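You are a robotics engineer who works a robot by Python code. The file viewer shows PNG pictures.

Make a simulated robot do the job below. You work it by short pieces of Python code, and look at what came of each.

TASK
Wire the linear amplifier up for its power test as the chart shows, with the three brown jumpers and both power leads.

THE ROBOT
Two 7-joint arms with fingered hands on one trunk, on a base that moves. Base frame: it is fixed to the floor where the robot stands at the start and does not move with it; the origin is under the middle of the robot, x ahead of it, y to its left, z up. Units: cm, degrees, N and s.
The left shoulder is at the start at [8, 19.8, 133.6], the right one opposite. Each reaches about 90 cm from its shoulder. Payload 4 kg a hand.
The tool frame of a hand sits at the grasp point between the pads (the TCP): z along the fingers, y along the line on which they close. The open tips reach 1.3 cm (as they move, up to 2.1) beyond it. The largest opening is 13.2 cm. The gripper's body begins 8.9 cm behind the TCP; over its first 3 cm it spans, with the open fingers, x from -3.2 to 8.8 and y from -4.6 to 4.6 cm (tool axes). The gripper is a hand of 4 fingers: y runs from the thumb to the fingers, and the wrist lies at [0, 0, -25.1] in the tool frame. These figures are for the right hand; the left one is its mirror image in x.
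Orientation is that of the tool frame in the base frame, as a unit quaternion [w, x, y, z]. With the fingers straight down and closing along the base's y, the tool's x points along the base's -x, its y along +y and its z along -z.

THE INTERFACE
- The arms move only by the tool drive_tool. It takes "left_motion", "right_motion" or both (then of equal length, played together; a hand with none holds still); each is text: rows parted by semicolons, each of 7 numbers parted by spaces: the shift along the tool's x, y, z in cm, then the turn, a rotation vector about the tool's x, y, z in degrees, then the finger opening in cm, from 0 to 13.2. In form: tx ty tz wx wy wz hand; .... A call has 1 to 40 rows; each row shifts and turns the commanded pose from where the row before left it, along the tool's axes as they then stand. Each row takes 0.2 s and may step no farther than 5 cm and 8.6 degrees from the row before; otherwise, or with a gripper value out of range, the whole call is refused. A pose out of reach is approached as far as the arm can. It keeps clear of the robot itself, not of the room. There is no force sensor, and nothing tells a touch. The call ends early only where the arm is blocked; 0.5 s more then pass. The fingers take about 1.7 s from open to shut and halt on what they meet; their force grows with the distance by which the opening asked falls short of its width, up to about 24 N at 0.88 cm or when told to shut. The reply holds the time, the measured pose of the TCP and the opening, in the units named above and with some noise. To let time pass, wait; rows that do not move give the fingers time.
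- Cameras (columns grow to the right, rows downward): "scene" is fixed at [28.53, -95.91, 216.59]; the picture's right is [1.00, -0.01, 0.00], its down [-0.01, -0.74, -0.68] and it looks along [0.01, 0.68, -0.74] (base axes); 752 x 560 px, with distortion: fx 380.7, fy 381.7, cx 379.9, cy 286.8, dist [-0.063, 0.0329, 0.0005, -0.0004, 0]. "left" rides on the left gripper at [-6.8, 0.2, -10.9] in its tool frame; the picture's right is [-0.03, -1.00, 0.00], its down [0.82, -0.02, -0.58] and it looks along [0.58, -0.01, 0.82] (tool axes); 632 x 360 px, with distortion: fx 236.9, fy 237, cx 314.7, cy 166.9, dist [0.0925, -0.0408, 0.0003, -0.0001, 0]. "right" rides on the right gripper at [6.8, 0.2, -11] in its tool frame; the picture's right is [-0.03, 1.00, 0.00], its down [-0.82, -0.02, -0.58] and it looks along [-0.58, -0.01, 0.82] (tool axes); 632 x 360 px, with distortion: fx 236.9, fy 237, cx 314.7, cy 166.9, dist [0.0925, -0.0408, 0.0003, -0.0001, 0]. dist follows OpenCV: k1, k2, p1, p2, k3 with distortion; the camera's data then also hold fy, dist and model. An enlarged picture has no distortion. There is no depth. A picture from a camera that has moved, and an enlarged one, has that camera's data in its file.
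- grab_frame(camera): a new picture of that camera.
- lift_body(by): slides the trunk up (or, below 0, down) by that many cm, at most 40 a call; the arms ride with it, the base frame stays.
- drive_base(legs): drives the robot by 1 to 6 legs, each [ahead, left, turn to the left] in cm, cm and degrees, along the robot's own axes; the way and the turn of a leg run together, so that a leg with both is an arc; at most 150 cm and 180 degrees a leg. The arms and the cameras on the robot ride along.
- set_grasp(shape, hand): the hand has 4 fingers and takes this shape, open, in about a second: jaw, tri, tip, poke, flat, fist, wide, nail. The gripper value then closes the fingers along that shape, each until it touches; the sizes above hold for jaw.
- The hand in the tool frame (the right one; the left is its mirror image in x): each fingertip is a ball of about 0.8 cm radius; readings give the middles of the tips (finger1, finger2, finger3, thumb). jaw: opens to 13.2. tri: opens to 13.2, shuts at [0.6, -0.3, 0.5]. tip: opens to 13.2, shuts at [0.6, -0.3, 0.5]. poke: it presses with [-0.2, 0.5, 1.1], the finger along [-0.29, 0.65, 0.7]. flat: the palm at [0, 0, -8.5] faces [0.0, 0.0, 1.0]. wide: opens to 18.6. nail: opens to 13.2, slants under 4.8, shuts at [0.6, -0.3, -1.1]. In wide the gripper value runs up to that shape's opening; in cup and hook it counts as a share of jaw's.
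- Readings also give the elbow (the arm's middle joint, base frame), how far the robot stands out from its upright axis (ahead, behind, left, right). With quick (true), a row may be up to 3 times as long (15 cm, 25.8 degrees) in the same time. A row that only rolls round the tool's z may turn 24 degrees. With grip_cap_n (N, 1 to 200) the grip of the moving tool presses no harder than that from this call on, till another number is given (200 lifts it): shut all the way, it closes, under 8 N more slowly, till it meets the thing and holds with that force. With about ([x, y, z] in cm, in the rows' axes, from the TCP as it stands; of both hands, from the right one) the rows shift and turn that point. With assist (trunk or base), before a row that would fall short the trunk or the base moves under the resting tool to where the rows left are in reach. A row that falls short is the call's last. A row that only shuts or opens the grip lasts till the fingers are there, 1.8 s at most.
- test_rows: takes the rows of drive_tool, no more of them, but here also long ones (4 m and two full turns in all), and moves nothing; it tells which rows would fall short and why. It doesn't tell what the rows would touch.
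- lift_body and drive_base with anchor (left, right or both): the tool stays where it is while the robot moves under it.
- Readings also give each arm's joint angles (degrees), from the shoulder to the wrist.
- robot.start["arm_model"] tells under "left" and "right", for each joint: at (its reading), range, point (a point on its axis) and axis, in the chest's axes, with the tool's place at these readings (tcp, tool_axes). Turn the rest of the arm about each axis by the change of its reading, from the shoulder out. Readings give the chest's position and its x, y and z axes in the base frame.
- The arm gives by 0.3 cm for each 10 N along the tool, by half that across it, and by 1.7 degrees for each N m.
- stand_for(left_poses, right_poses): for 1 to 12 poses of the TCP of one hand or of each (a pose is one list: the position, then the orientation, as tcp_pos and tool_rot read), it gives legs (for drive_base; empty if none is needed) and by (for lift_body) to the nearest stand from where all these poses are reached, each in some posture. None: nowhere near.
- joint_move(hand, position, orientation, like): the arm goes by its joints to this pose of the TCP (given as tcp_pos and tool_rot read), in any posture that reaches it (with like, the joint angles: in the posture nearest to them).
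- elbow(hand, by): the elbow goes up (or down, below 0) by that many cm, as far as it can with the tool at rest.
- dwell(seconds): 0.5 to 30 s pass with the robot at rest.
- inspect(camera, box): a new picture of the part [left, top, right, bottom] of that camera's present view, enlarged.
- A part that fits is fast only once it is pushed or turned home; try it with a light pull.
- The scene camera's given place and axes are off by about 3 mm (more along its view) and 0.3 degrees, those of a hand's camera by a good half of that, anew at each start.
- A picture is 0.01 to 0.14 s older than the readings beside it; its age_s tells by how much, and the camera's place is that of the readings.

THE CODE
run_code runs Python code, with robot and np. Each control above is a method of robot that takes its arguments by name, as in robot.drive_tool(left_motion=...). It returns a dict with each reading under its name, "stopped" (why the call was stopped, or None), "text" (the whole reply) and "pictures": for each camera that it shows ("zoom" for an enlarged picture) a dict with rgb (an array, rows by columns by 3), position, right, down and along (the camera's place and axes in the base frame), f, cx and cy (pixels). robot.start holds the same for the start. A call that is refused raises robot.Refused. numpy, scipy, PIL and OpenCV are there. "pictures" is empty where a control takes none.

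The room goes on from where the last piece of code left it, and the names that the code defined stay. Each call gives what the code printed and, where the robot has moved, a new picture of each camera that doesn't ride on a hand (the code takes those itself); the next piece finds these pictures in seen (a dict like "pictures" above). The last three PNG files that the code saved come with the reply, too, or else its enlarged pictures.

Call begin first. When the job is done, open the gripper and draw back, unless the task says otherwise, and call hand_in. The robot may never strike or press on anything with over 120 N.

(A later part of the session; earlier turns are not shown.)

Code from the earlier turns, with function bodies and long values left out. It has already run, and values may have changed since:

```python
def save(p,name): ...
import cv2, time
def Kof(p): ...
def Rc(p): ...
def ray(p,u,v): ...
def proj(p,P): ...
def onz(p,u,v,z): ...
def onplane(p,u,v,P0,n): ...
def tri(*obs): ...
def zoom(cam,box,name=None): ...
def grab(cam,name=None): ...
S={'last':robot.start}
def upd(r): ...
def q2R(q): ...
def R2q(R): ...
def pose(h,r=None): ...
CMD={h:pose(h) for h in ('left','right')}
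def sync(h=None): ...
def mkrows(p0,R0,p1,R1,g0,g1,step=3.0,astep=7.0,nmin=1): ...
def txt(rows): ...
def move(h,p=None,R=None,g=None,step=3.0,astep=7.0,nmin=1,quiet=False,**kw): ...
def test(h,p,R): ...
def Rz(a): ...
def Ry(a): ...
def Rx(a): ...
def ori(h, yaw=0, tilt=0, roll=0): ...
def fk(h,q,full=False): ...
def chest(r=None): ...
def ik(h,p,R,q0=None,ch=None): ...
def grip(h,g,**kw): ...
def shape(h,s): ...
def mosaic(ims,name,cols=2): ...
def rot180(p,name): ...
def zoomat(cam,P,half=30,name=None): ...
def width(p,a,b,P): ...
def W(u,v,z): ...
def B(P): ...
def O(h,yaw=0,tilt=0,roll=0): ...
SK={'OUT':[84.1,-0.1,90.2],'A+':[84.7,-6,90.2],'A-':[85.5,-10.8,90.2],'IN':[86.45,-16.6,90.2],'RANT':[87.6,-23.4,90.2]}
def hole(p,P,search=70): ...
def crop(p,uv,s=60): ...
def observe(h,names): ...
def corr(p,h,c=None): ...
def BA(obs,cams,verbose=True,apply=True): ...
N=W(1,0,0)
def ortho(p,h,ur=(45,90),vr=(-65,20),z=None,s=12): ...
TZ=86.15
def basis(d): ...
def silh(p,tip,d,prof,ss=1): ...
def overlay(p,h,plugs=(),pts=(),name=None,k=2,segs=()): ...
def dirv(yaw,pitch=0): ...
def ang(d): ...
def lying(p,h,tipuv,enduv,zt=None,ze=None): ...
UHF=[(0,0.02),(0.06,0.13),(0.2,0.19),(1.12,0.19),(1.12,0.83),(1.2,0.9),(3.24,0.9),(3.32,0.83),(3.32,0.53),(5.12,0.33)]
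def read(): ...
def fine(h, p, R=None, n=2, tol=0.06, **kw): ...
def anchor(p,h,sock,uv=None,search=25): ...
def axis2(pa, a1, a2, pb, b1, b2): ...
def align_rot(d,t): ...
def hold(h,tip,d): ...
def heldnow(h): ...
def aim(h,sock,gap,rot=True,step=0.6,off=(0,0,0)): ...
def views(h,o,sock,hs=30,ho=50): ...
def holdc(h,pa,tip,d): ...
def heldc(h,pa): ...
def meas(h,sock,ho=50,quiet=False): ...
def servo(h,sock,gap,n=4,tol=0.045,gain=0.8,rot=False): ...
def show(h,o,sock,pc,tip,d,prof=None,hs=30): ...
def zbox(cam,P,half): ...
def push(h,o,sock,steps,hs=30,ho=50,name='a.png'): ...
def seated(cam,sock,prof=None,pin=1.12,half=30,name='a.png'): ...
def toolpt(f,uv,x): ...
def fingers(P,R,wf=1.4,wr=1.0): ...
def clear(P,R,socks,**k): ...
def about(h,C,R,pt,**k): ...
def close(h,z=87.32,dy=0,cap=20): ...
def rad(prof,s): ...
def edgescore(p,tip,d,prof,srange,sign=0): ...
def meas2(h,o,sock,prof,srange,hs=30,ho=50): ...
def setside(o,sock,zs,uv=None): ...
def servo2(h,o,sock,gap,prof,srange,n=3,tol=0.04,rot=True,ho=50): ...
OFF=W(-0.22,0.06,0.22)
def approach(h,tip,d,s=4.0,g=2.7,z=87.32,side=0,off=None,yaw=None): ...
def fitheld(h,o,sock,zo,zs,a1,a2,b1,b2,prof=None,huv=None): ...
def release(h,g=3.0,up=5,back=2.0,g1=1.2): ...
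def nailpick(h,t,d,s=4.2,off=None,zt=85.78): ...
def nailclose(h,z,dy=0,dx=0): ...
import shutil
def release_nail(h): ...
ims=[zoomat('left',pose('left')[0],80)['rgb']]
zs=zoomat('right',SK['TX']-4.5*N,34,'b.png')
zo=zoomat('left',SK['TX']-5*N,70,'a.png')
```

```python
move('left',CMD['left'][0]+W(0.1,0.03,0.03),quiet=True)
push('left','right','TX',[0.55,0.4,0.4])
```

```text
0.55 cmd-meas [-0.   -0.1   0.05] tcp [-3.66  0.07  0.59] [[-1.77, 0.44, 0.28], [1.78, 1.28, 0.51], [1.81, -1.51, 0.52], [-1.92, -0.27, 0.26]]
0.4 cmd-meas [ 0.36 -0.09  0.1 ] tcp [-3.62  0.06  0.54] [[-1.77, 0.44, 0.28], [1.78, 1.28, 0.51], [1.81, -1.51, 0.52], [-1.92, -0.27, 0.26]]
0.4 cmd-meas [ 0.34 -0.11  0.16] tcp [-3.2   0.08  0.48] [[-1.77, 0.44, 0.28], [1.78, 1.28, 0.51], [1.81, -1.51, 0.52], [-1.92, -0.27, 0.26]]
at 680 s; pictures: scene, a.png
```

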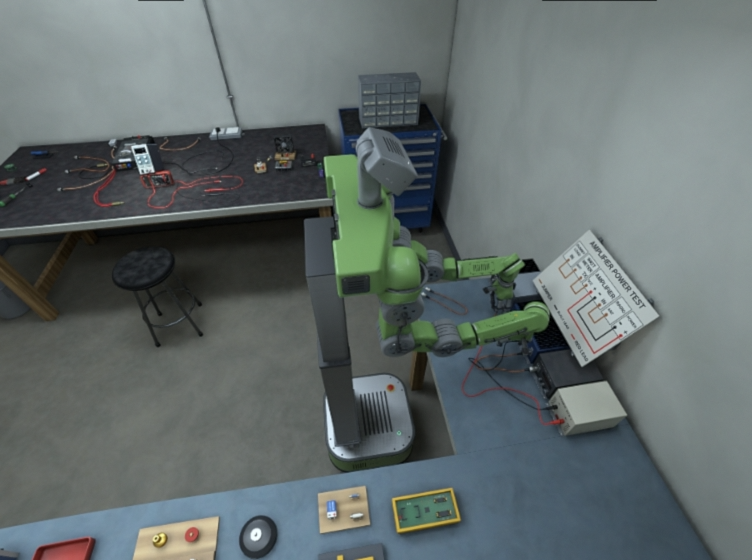

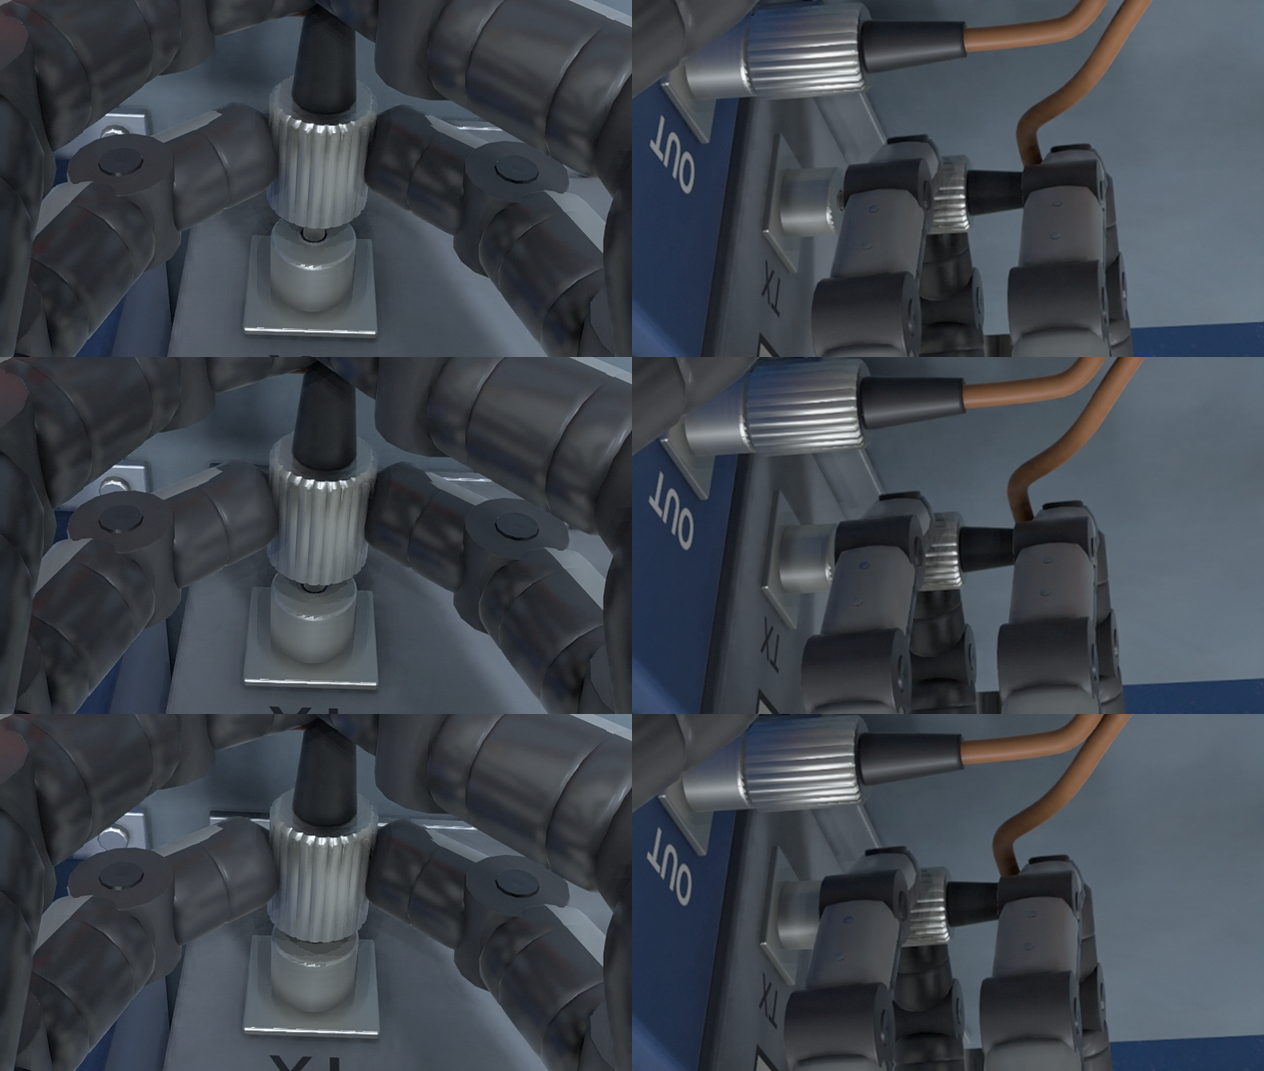

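```python
push('left','right','TX',[0.5,0.3,-0.9])
```

```text
0.5 cmd-meas [ 0.34 -0.11  0.04] tcp [-2.7   0.08  0.6 ] [[-1.77, 0.44, 0.28], [1.78, 1.28, 0.51], [1.81, -1.51, 0.52], [-2.02, -0.3, 0.34]]
0.3 cmd-meas [ 0.61 -0.09  0.04] tcp [-2.67  0.06  0.6 ] [[-1.77, 0.44, 0.28], [1.78, 1.28, 0.51], [1.81, -1.51, 0.52], [-2.02, -0.3, 0.34]]
-0.9 cmd-meas [-0.11 -0.13  0.22] tcp [-2.85  0.1   0.42] [[-1.77, 0.44, 0.28], [1.78, 1.28, 0.51], [1.81, -1.51, 0.52], [-1.88, -0.35, 0.31]]
at 685 s; pictures: scene, a.png
```

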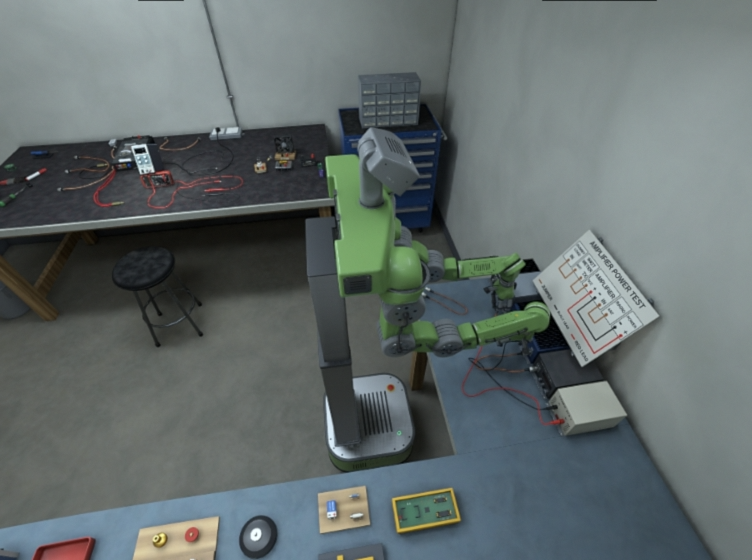

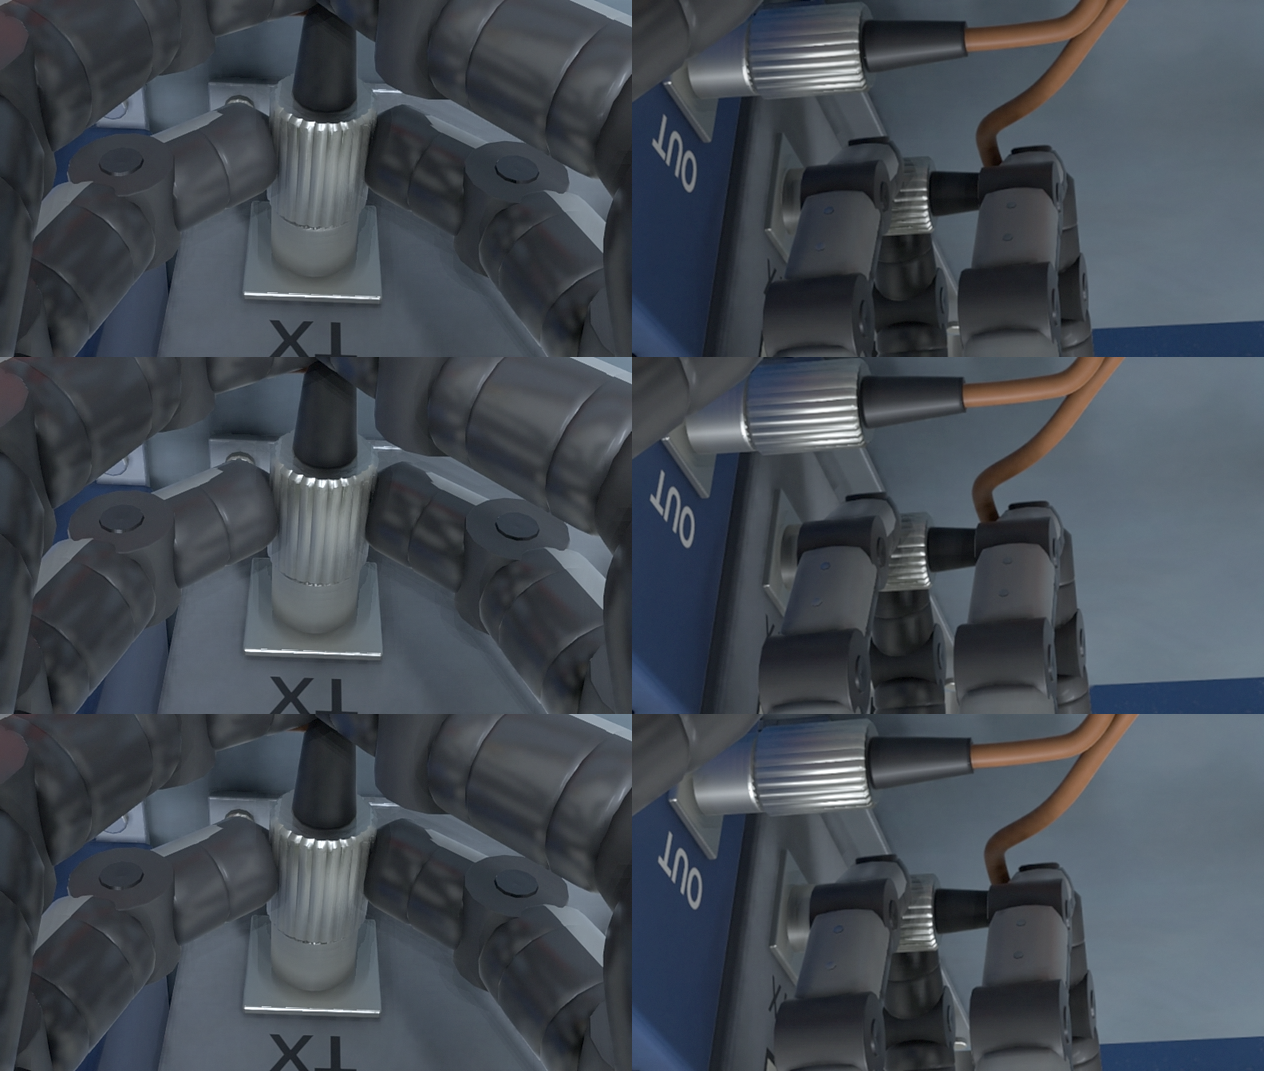

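```python
move('left',CMD['left'][0]+0.3*N,step=0.15,quiet=True); release('left',g=2.8); seated('right','TX',name='b.png')
print(pose('left'), pose('right'))
grab('left','l.png')
```

```text
left width 1.31 tips [[-1.84, 1.74, 0.63], [1.82, 1.63, 0.54], [1.73, -1.55, 0.6], [-1.8, -1.42, 0.47]]
left width 2.95 tips [[-1.83, 2.4, 0.44], [1.81, 2.15, 0.51], [1.79, -2.25, 0.46], [-1.77, -2.17, 0.5]]
(array([79.89,  6.83, 95.86]), array([[ 0.99,  0.17,  0.03],
       [ 0.17, -0.99,  0.  ],
       [ 0.03,  0.  , -1.  ]])) (array([ 80.09, -14.1 ,  96.62]), array([[ 0.05, -1.  , -0.02],
       [-0.95, -0.05,  0.31],
       [-0.31, -0.  , -0.95]]))
at 691 s; pictures: scene, b.png, l.png
```

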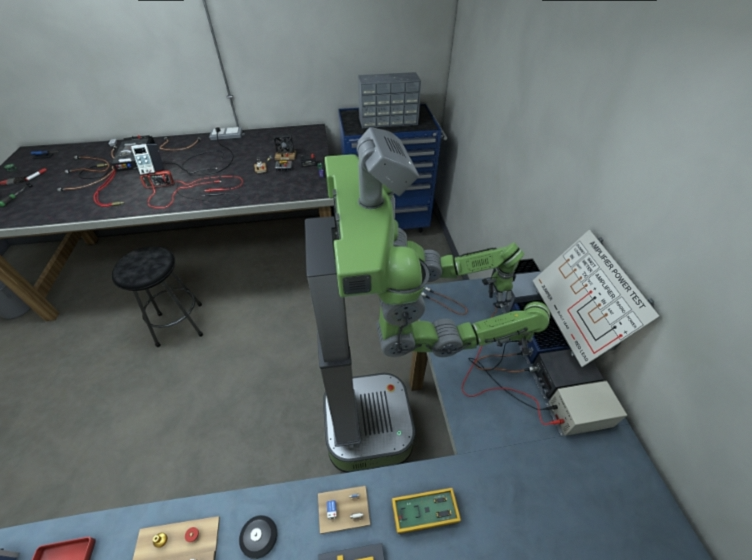

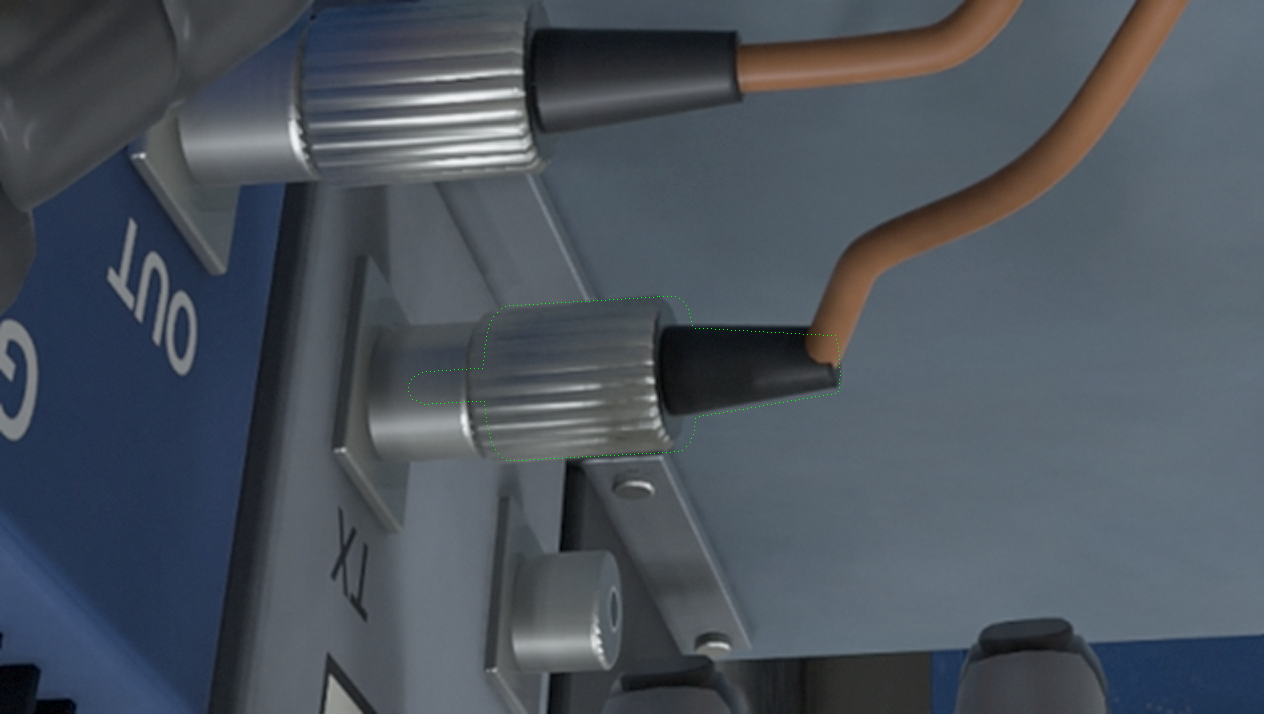

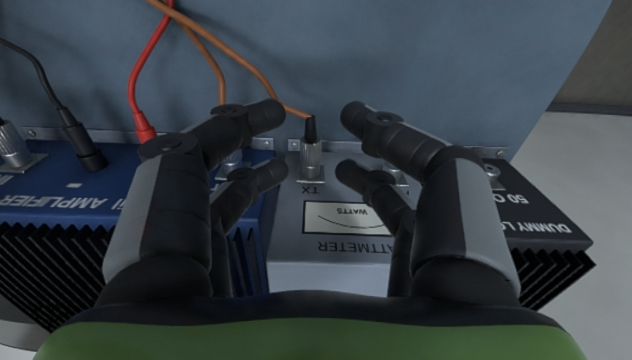

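```python
move('left',W(74,-2,106),O('left',0,0),g=6,quiet=True)
p=grab('left','l.png')
print(read()['text'] if isinstance(read(),dict) and 'text' in read() else '')
```

```text
time_s: 693.5
left_tcp_pos: [73.45, 8.56, 105.81]
left_tool_rot: [0.0, 0.997, 0.072, 0.004]
left_width: 5.93
left_shape: jaw
left_fingertips: [[-1.81, 3.83, 0.52], [1.86, 3.81, 0.53], [1.8, -3.78, 0.5], [-1.77, -3.77, 0.48]]
left_joint angles: [-9.0, -5.0, 67.3, 56.6, 104.5, 165.1, 23.7]
left_elbow: [44.44, 9.02, 119.53]
right_tcp_pos: [80.09, -14.09, 96.61]
right_tool_rot: [-0.108, 0.717, -0.68, -0.113]
right_width: 5.98
right_shape: jaw
right_fingertips: [[1.79, 3.79, 0.5], [-1.79, 3.77, 0.56], [-1.76, -3.76, 0.44], [1.86, -3.79, 0.45]]
right_joint angles: [-2.0, -0.9, 54.3, 50.0, 154.3, 125.0, -33.1]
right_elbow: [50.25, -27.44, 116.96]
trunk travel left (down, up): [-81.9, 2.1]
robot x, y, heading: [24.67, -11.24, 8.1]
stands out: [61.9, 27.5, 27.5, 27.5]
chest position: [24.53, -11.25, 140.93]
chest axes: [[0.9901, 0.1405, -0.0025], [-0.1405, 0.9901, 0.0001], [0.0024, 0.0002, 1.0]]
at 693 s; pictures: scene, l.png
```

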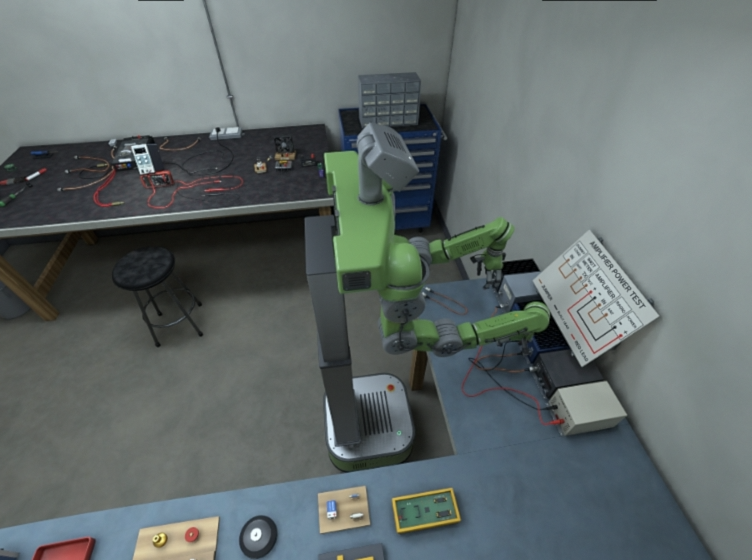

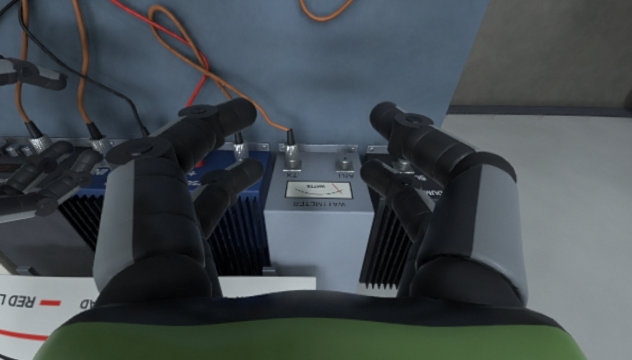

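```python
am=robot.start['arm_model']
for h in ['left','right']:
    print(h,[ (j['range']) for j in am[h]['joints']] if isinstance(am[h],dict) and 'joints' in am[h] else am[h])
for yaw in [100,120,140,150]:
    print('L',yaw,test('left',W(56.5,11,93),O('left',yaw,0)))
print('R',test('right',W(56.5,11,93),O('right',140,0)))
```

```text
left {'at': [-16.29, -50.55, 95.11, 71.85, 111.3, 157.93, -142.41], 'range': [[-107.0, 107.0], [-66.0, 124.0], [-26.0, 95.0], [2.0, 147.0], [-164.0, 164.0], [-164.0, 164.0], [-172.0, 172.0]], 'point': [[7.89, 19.77, 10.02], [7.89, 19.77, 0.02], [-4.54, 23.41, -10.66], [9.24, 19.38, -20.09], [19.17, 16.48, -18.97], [37.0, 11.26, -9.72], [37.0, 11.26, -16.72]], 'axis': [[-0.0008, 0.0001, 1.0], [-0.2805, -0.9598, -0.0001], [-0.2805, -0.9598, -0.0001], [-0.2805, -0.9598, -0.0001], [-0.8593, 0.2512, -0.4455], [-0.6866, 0.5283, 0.4995], [-0.0009, 0.0001, 1.0]], 'slides': [False, False, False, False, False, False, False], 'tcp': [37.02, 11.26, -34.86], 'tool_axes': [[-1.0, 0.0, -0.0009], [0.0, 1.0, -0.0001], [0.0009, -0.0001, -1.0]]}
right {'at': [-1.37, -60.28, 90.98, 87.35, 105.83, 163.86, 17.21], 'range': [[-107.0, 107.0], [-66.0, 124.0], [-26.0, 95.0], [2.0, 147.0], [-164.0, 164.0], [-164.0, 164.0], [-172.0, 172.0]], 'point': [[7.89, -19.74, 10.03], [7.89, -19.74, 0.02], [-6.68, -20.09, -8.32], [5.0, -19.81, -20.91], [15.31, -19.56, -19.49], [33.6, -19.12, -9.71], [33.61, -19.12, -16.71]], 'axis': [[0.0008, -0.0001, -1.0], [0.0239, -0.9997, 0.0001], [0.0239, -0.9997, 0.0001], [0.0239, -0.9997, 0.0001], [0.8819, 0.0212, 0.4711], [0.8277, 0.2561, -0.4993], [0.0011, 0.0, -1.0]], 'slides': [False, False, False, False, False, False, False], 'tcp': [33.63, -19.12, -34.85], 'tool_axes': [[-1.0, 0.0002, -0.0011], [0.0002, 1.0, 0.0], [0.0011, 0.0, -1.0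]]}
L 100 every row is in reach
left fingertips at the last pose, as now bent (base frame): [[58.4, 18.5, 92.5], [57.3, 21.9, 92.5], [50.1, 19.6, 92.4], [51.2, 16.2, 92.5]]
L 120 every row is in reach
left fingertips at the last pose, as now bent (base frame): [[58.3, 20.0, 92.4], [56.1, 22.8, 92.4], [50.1, 18.1, 92.4], [52.4, 15.3, 92.4]]
L 140 every row is in reach
left fingertips at the last pose, as now bent (base frame): [[57.8, 21.3, 92.5], [54.7, 23.2, 92.5], [50.7, 16.7, 92.5], [53.8, 14.8, 92.5]]
L 150 every row is in reach
left fingertips at the last pose, as now bent (base frame): [[57.3, 21.9, 92.5], [54.0, 23.2, 92.5], [51.1, 16.2, 92.5], [54.5, 14.8, 92.5]]
R right hand would fall short: row 6, 7, 8, 9 (row 6: the arm would meet the other arm; short by 2.7 cm and 4.0 degrees; the last pose is in reach with the trunk moved by -15.0 cm; with assist the robot looks for a place from which the rows are in reach)
right fingertips at the last pose, as now bent (base frame): [[53.8, 14.5, 92.6], [50.8, 16.4, 92.6], [54.8, 22.9, 92.7], [57.8, 21.0, 92.7]]
at 693 s; pictures: scene
```

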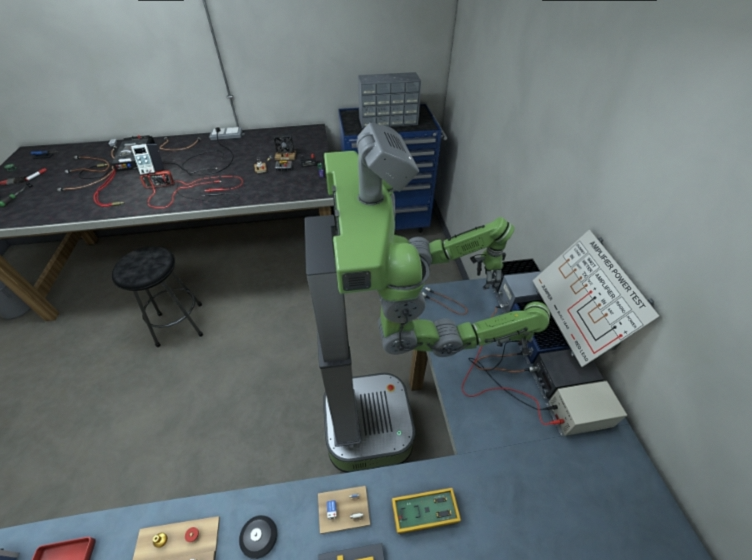

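```python
r=move('left',W(59,7,100),O('left',140,0),g=6)
print(r['left_joint angles'], r['left_elbow'])
p=grab('left','l.png')
im=ortho(p,'left',(42,75),(-10,22),s=24)
from PIL import Image
Image.fromarray(im).save('o.png')
```

```text
left at [57.23 15.36 99.85] err [-0.17  0.02 -0.15] rot err [-0.11  0.03  0.22] w 5.93 t 698.0
[4.3, -35.3, 56.6, 97.0, 104.9, 165.0, 150.8] [29.49, 9.14, 113.65]
at 698 s; pictures: scene, l.png, o.png
```

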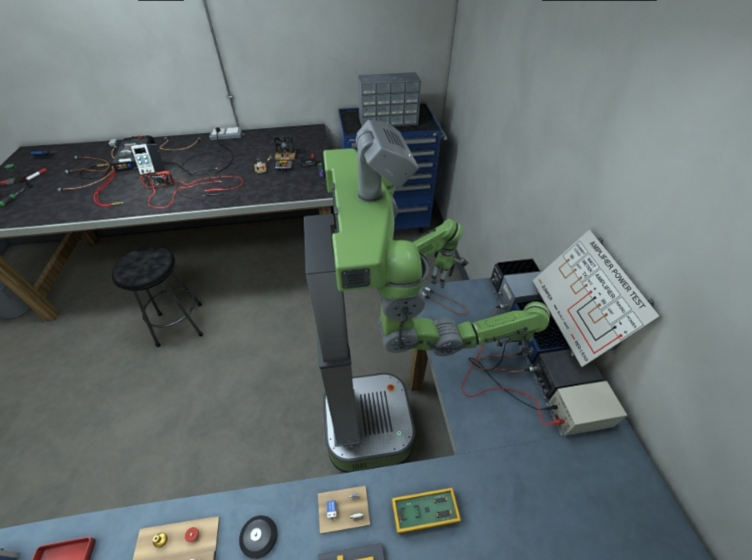

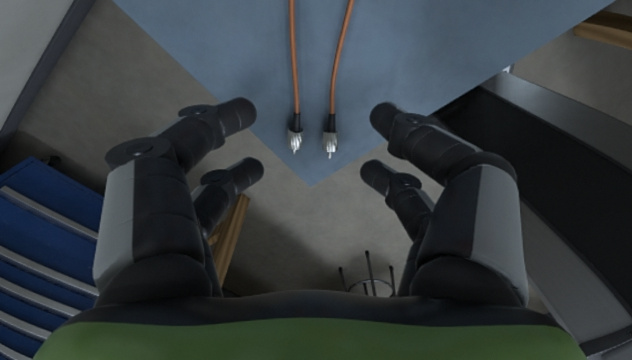

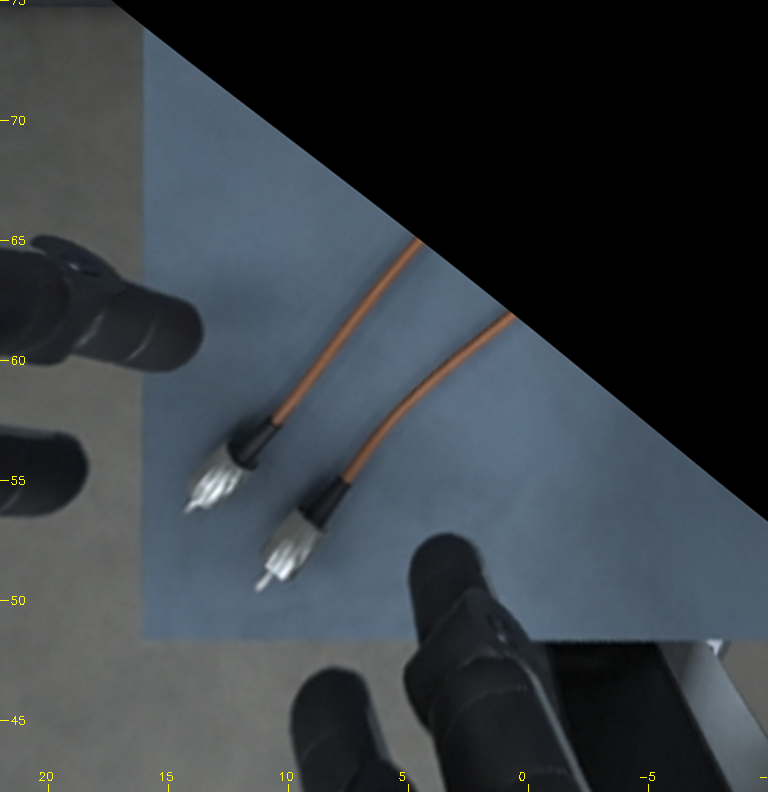

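```python
print(test('right',W(62,-18,102),O('right',100,10)))
move('right',W(72,-24,103),O('right',90,12),quiet=True)
move('right',W(62,-18,102),O('right',100,10))
grab('right','r.png')
move('left',W(57.2,11.0,93),O('left',140,0),g=4.5)
z=zoomat('left',W(55.3,12.3,TZ+0.9),55,'z.png')
```

```text
every row is in reach
right fingertips at the last pose, as now bent (base frame): [[60.7, -12.1, 101.3], [59.6, -8.7, 101.9], [66.8, -6.3, 101.9], [67.9, -9.7, 101.3]]
right at [ 63.68  -9.65 102.2 ] err [-0.25 -0.68  0.2 ] rot err [ 0.02  0.06 -0.14] w 6.0 t 700.5
left at [55.   19.09 92.63] err [-0.05  0.04 -0.37] rot err [-0.22  0.06  0.  ] w 4.2 t 701.6
at 702 s; pictures: scene, r.png, z.png
```

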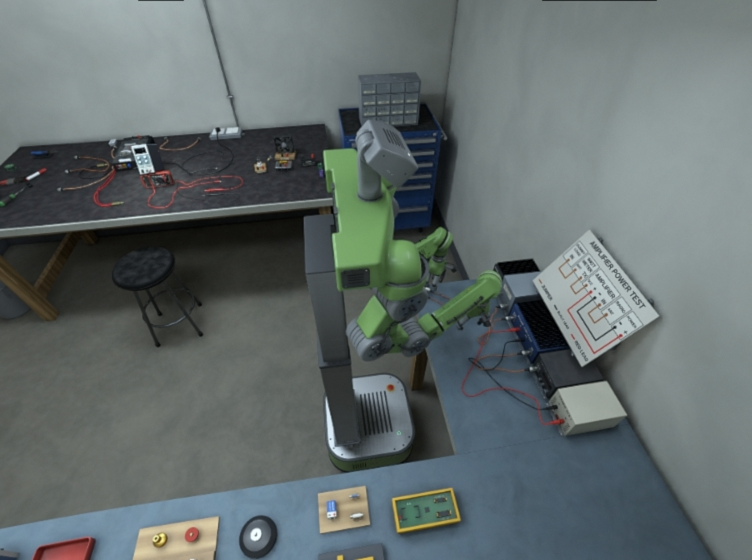

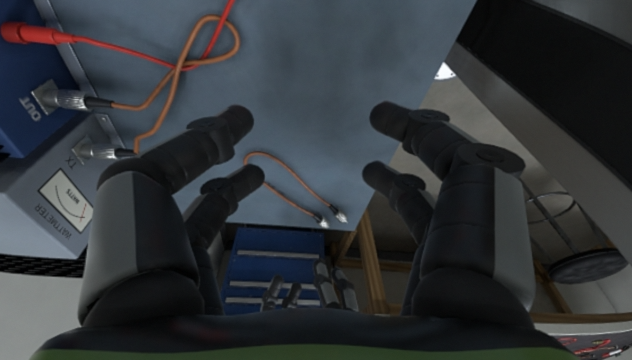

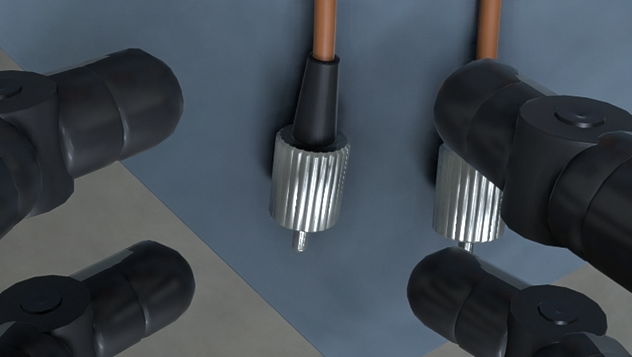

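```python
t,d=lying(z,'left',(299,250),(324,60))
overlay(z,'left',[(t,d,UHF)],[],'a.png')
print(OFF, CMD['left'][0]-pose('left')[0])
```

```text
tip [53.96 13.91 87.07] len 5.1 yaw,pitch (np.float64(134.7), np.float64(0.0))
[-0.23  0.03  0.22] [ 0.05 -0.04  0.37]
at 702 s; pictures: a.png
```

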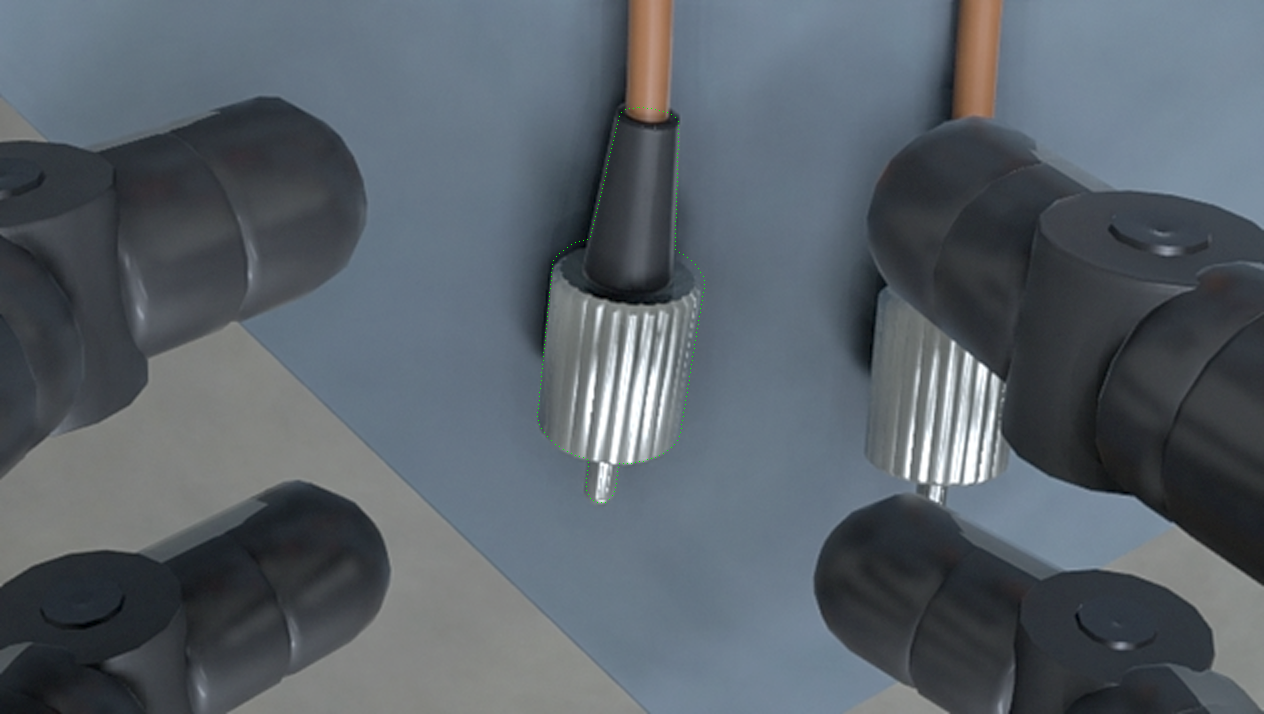

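```python
P=approach('left',t,d,s=3.95,g=2.6,z=88.3,off=np.array([-0.05,0.04,0]))
print(pose('left')[0], CMD['left'][0])
z=zoomat('left',W(55.3,12.3,TZ+0.9),80,'z.png')
zoomat('right',W(55,10,TZ+1.5),30,'r.png')
```

```text
left width 2.41 tips [[-1.78, 2.01, 0.52], [1.77, 1.96, 0.48], [1.81, -2.06, 0.54], [-1.85, -1.98, 0.52]]
left at [54.38 19.06 88.13] err [-0.24  0.01 -0.17] rot err [-0.04 -0.11  0.27] w 2.45 t 705.7
[[-1.79, 2.08, 0.49], [1.83, 2.02, 0.55], [1.81, -2.18, 0.43], [-1.79, -2.08, 0.49]]
[54.38 19.1  88.17] [54.62 19.05 88.3 ]
at 706 s; pictures: scene, z.png, r.png
```

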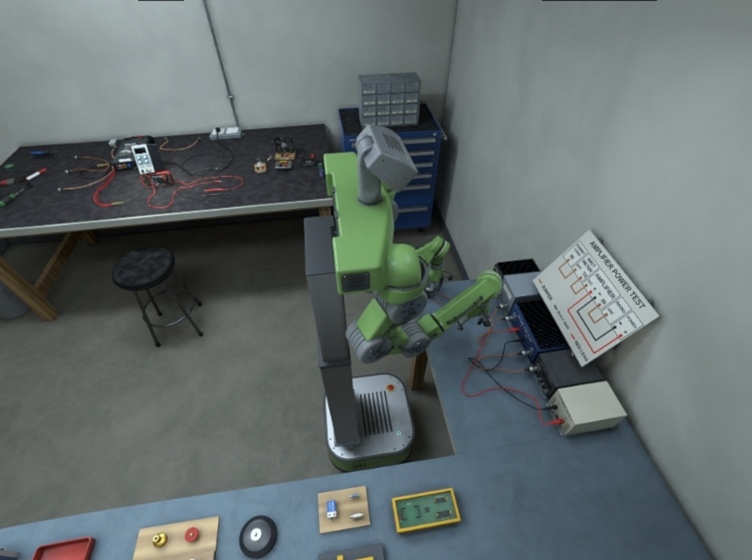

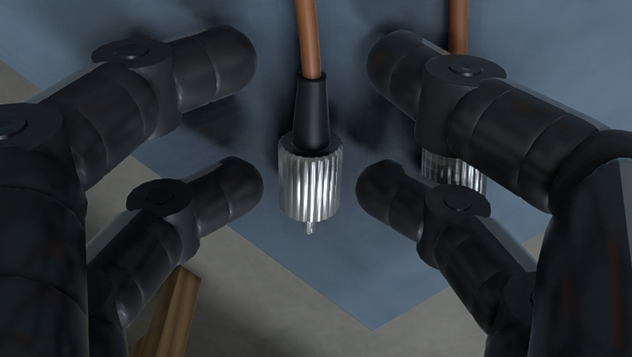

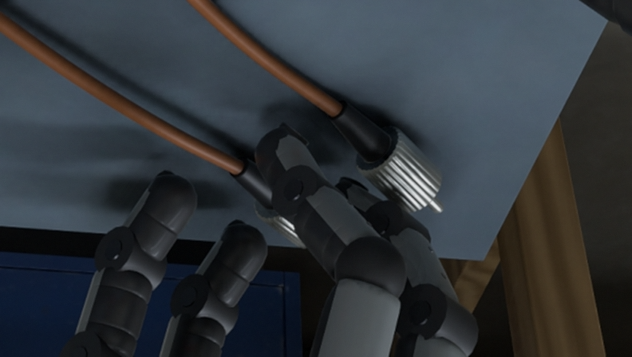

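```python
p,R=CMD['left']; q=p-0.15*d; q[2]=87.62
move('left',q,step=0.2); 
grip('left',0,grip_cap_n=7);grip('left',0,grip_cap_n=20);read()
print(pose('left')[0])
z=zoomat('left',W(55.3,12.3,TZ+0.9),80,'z.png')
zoomat('right',W(55,10,TZ+1.5),30,'r.png')
```

```text
left at [54.66 19.06 87.56] err [-0.08  0.1  -0.06] rot err [-0.15 -0.07  0.27] w 2.45 t 707.2
left width 0.03 tips [[-1.77, 0.99, 0.69], [1.86, 1.54, 0.59], [1.8, -1.37, 0.53], [-1.76, -0.78, 0.73]]
left width 0.03 tips [[-1.74, 1.03, 0.62], [1.8, 1.48, 0.48], [1.75, -1.31, 0.48], [-1.8, -0.75, 0.6]]
[54.64 18.99 87.54]
at 710 s; pictures: scene, z.png, r.png
```

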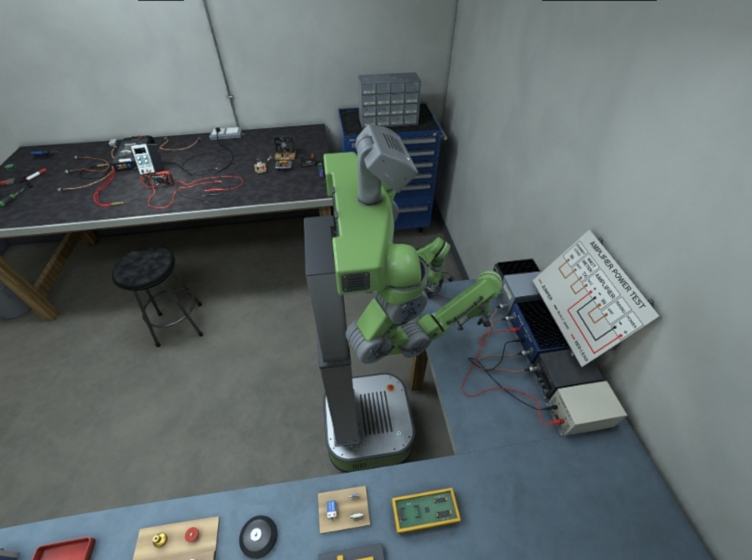

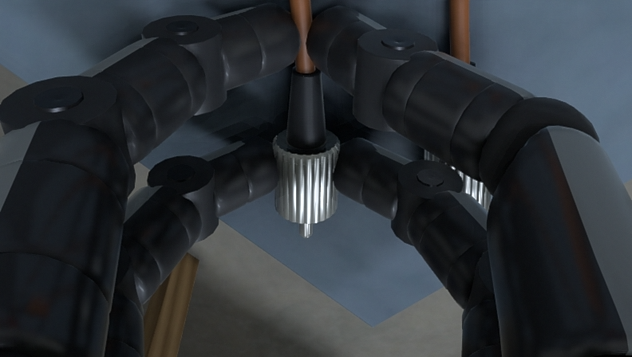

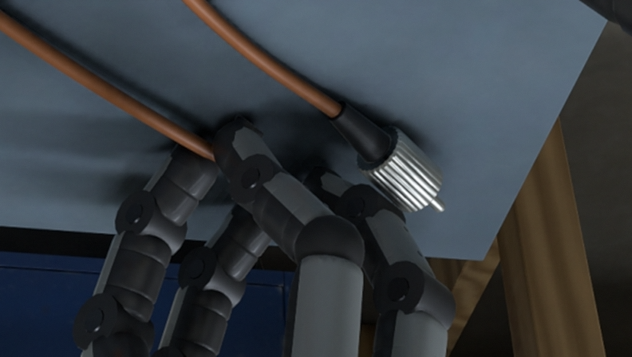

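```python
ims=[]
def snap():
    z=zoomat('right',W(60,6,TZ+1),62); ims.append((255*(z['rgb']/255.)**0.8).astype(np.uint8))
p,R=CMD['left']
move('left',p+[0,0,2.0]+W(1.0,-0.5,0),step=0.6,quiet=True); snap()
move('left',W(62,10.5,90.2),O('left',115,0),step=1.2,astep=5,quiet=True); snap()
move('left',W(66,10.5,90.5),O('left',88,0),step=1.2,astep=5,quiet=True); snap()
ims.append(grab('left')['rgb'][:357])
print(read()['left_fingertips'])
mosaic(ims,'m.png',2)
```

```text
[[-1.74, 1.03, 0.62], [1.8, 1.48, 0.48], [1.75, -1.31, 0.48], [-1.8, -0.75, 0.6]]
at 716 s; pictures: scene, m.png
```

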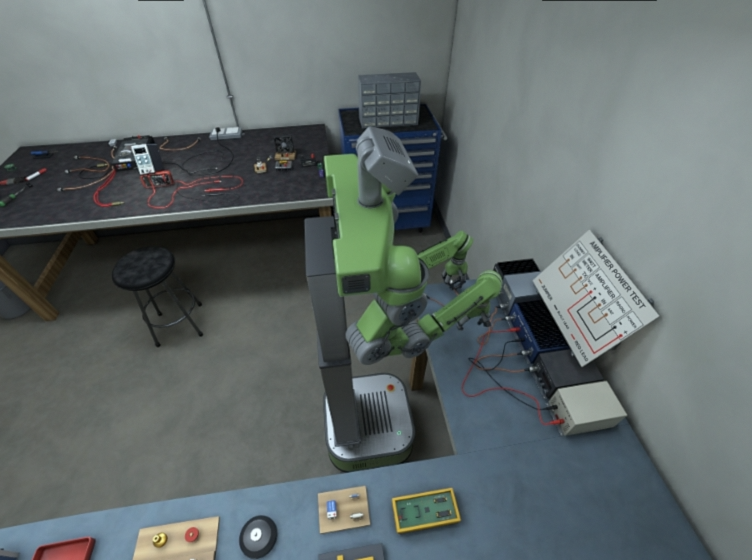

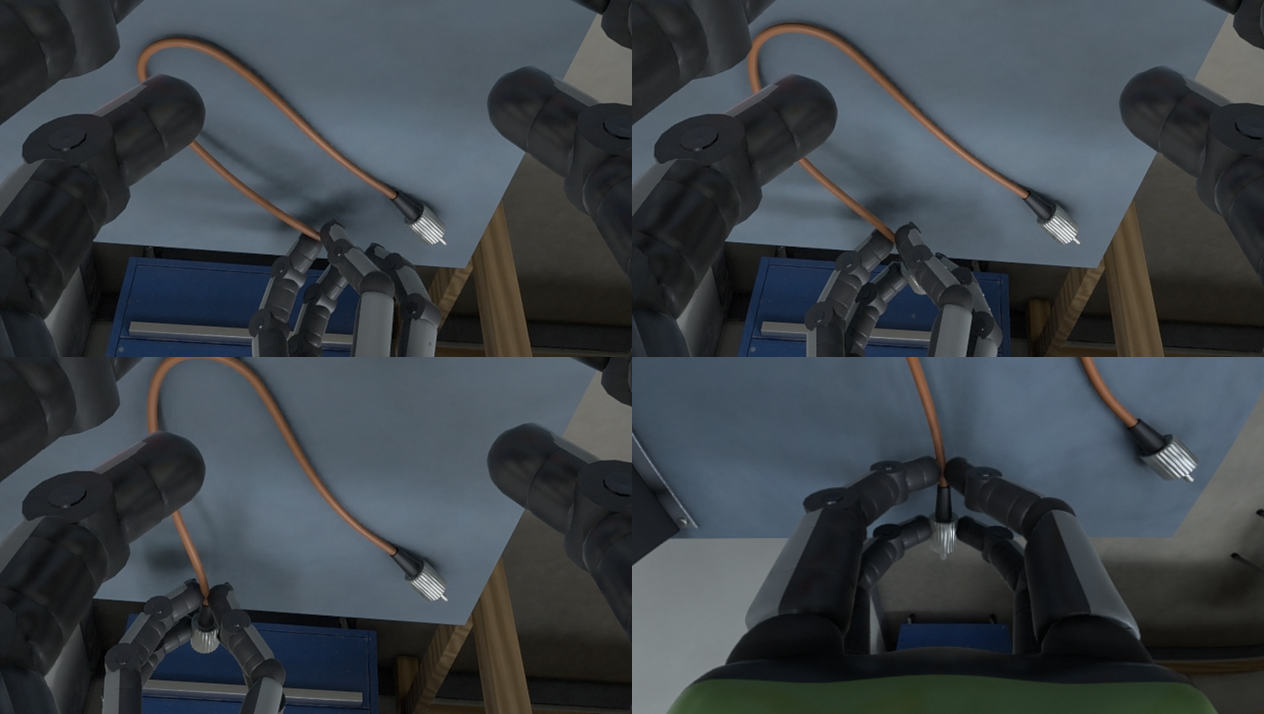

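```python
ims=[]
move('left',W(71,9.5,90.6),O('left',58,0),step=1.2,astep=5,quiet=True); snap()
move('left',W(75,6.5,90.6),O('left',28,0),step=1.2,astep=5,quiet=True); snap()
move('left',SK['MANT']+W(-7.8,0,0.5),O('left',0,0),step=1.2,astep=5,quiet=False); snap()
ims.append(grab('left')['rgb'][:357])
print(read()['left_fingertips'])
mosaic(ims,'m.png',2)
```

```text
left at [75.61 13.46 90.6 ] err [-0.09  0.09 -0.08] rot err [-0.22 -0.13  0.06] w 0.05 t 720.8
[[-1.74, 1.03, 0.62], [1.8, 1.48, 0.48], [1.75, -1.31, 0.48], [-1.8, -0.75, 0.6]]
at 721 s; pictures: scene, m.png
```

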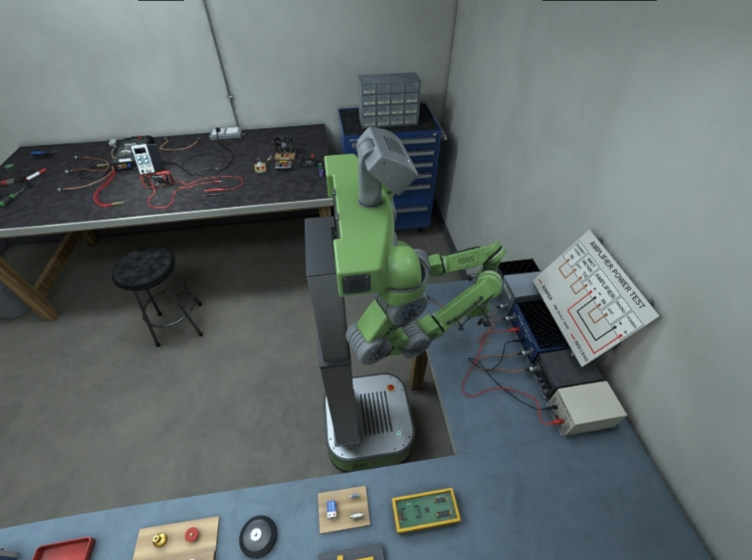

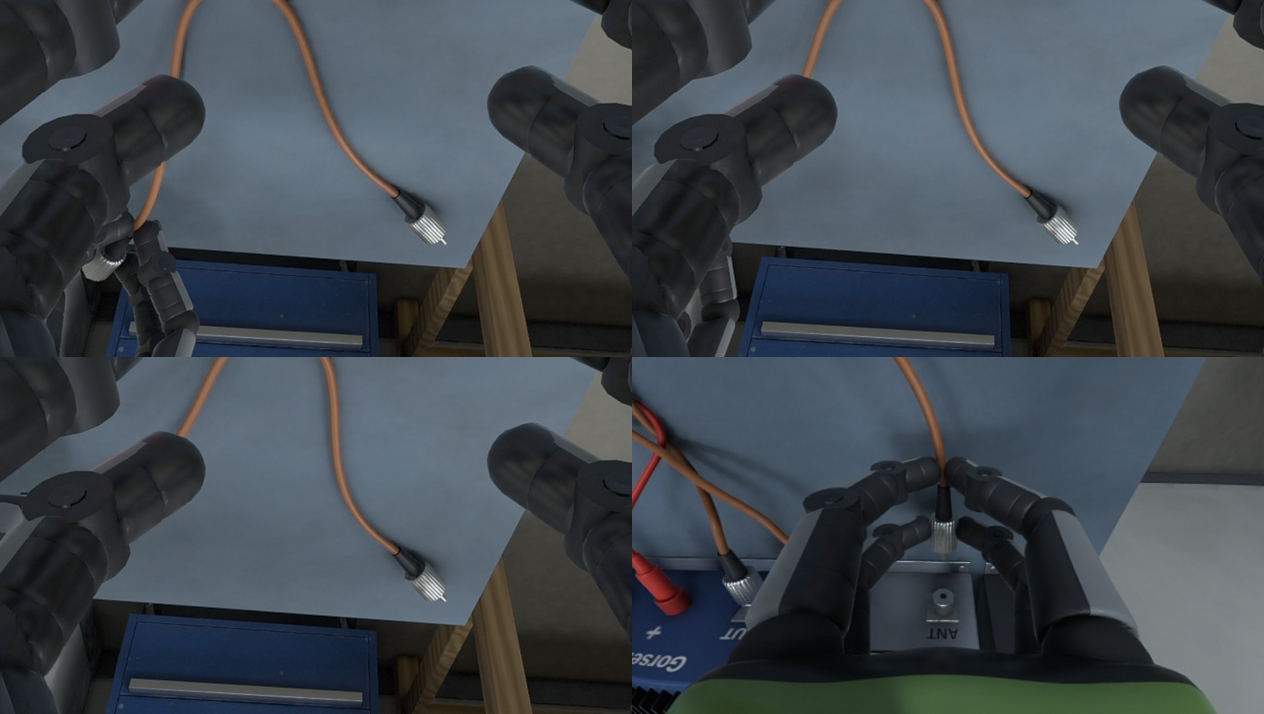

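```python
s='MANT'
print(test('right',W(77.5,-18.5,96.5),O('right',85,18)))
move('right',W(74,-20,101),O('right',87,15),quiet=True)
move('right',W(77.5,-18.5,96.5),O('right',85,18))
read()
zs=zoomat('right',SK[s]-4.5*N,34);zo=zoomat('left',SK[s]-5*N,70)
def big(p,name):
    im=(255*(p['rgb']/255.)**0.8).astype(np.uint8); Image.fromarray(cv2.resize(im,None,fx=2,fy=2,interpolation=cv2.INTER_CUBIC)).save(name)
big(zs,'b.png');big(zo,'a.png')
```

```text
every row is in reach
right fingertips at the last pose, as now bent (base frame): [[75.5, -9.3, 95.6], [75.3, -5.9, 96.7], [82.9, -5.5, 96.7], [83.1, -8.9, 95.6]]
right at [79.22 -7.57 96.53] err [-0.13 -0.31  0.03] rot err [-0.02  0.24 -0.04] w 6.0 t 724.4
at 725 s; pictures: scene, b.png, a.png
```

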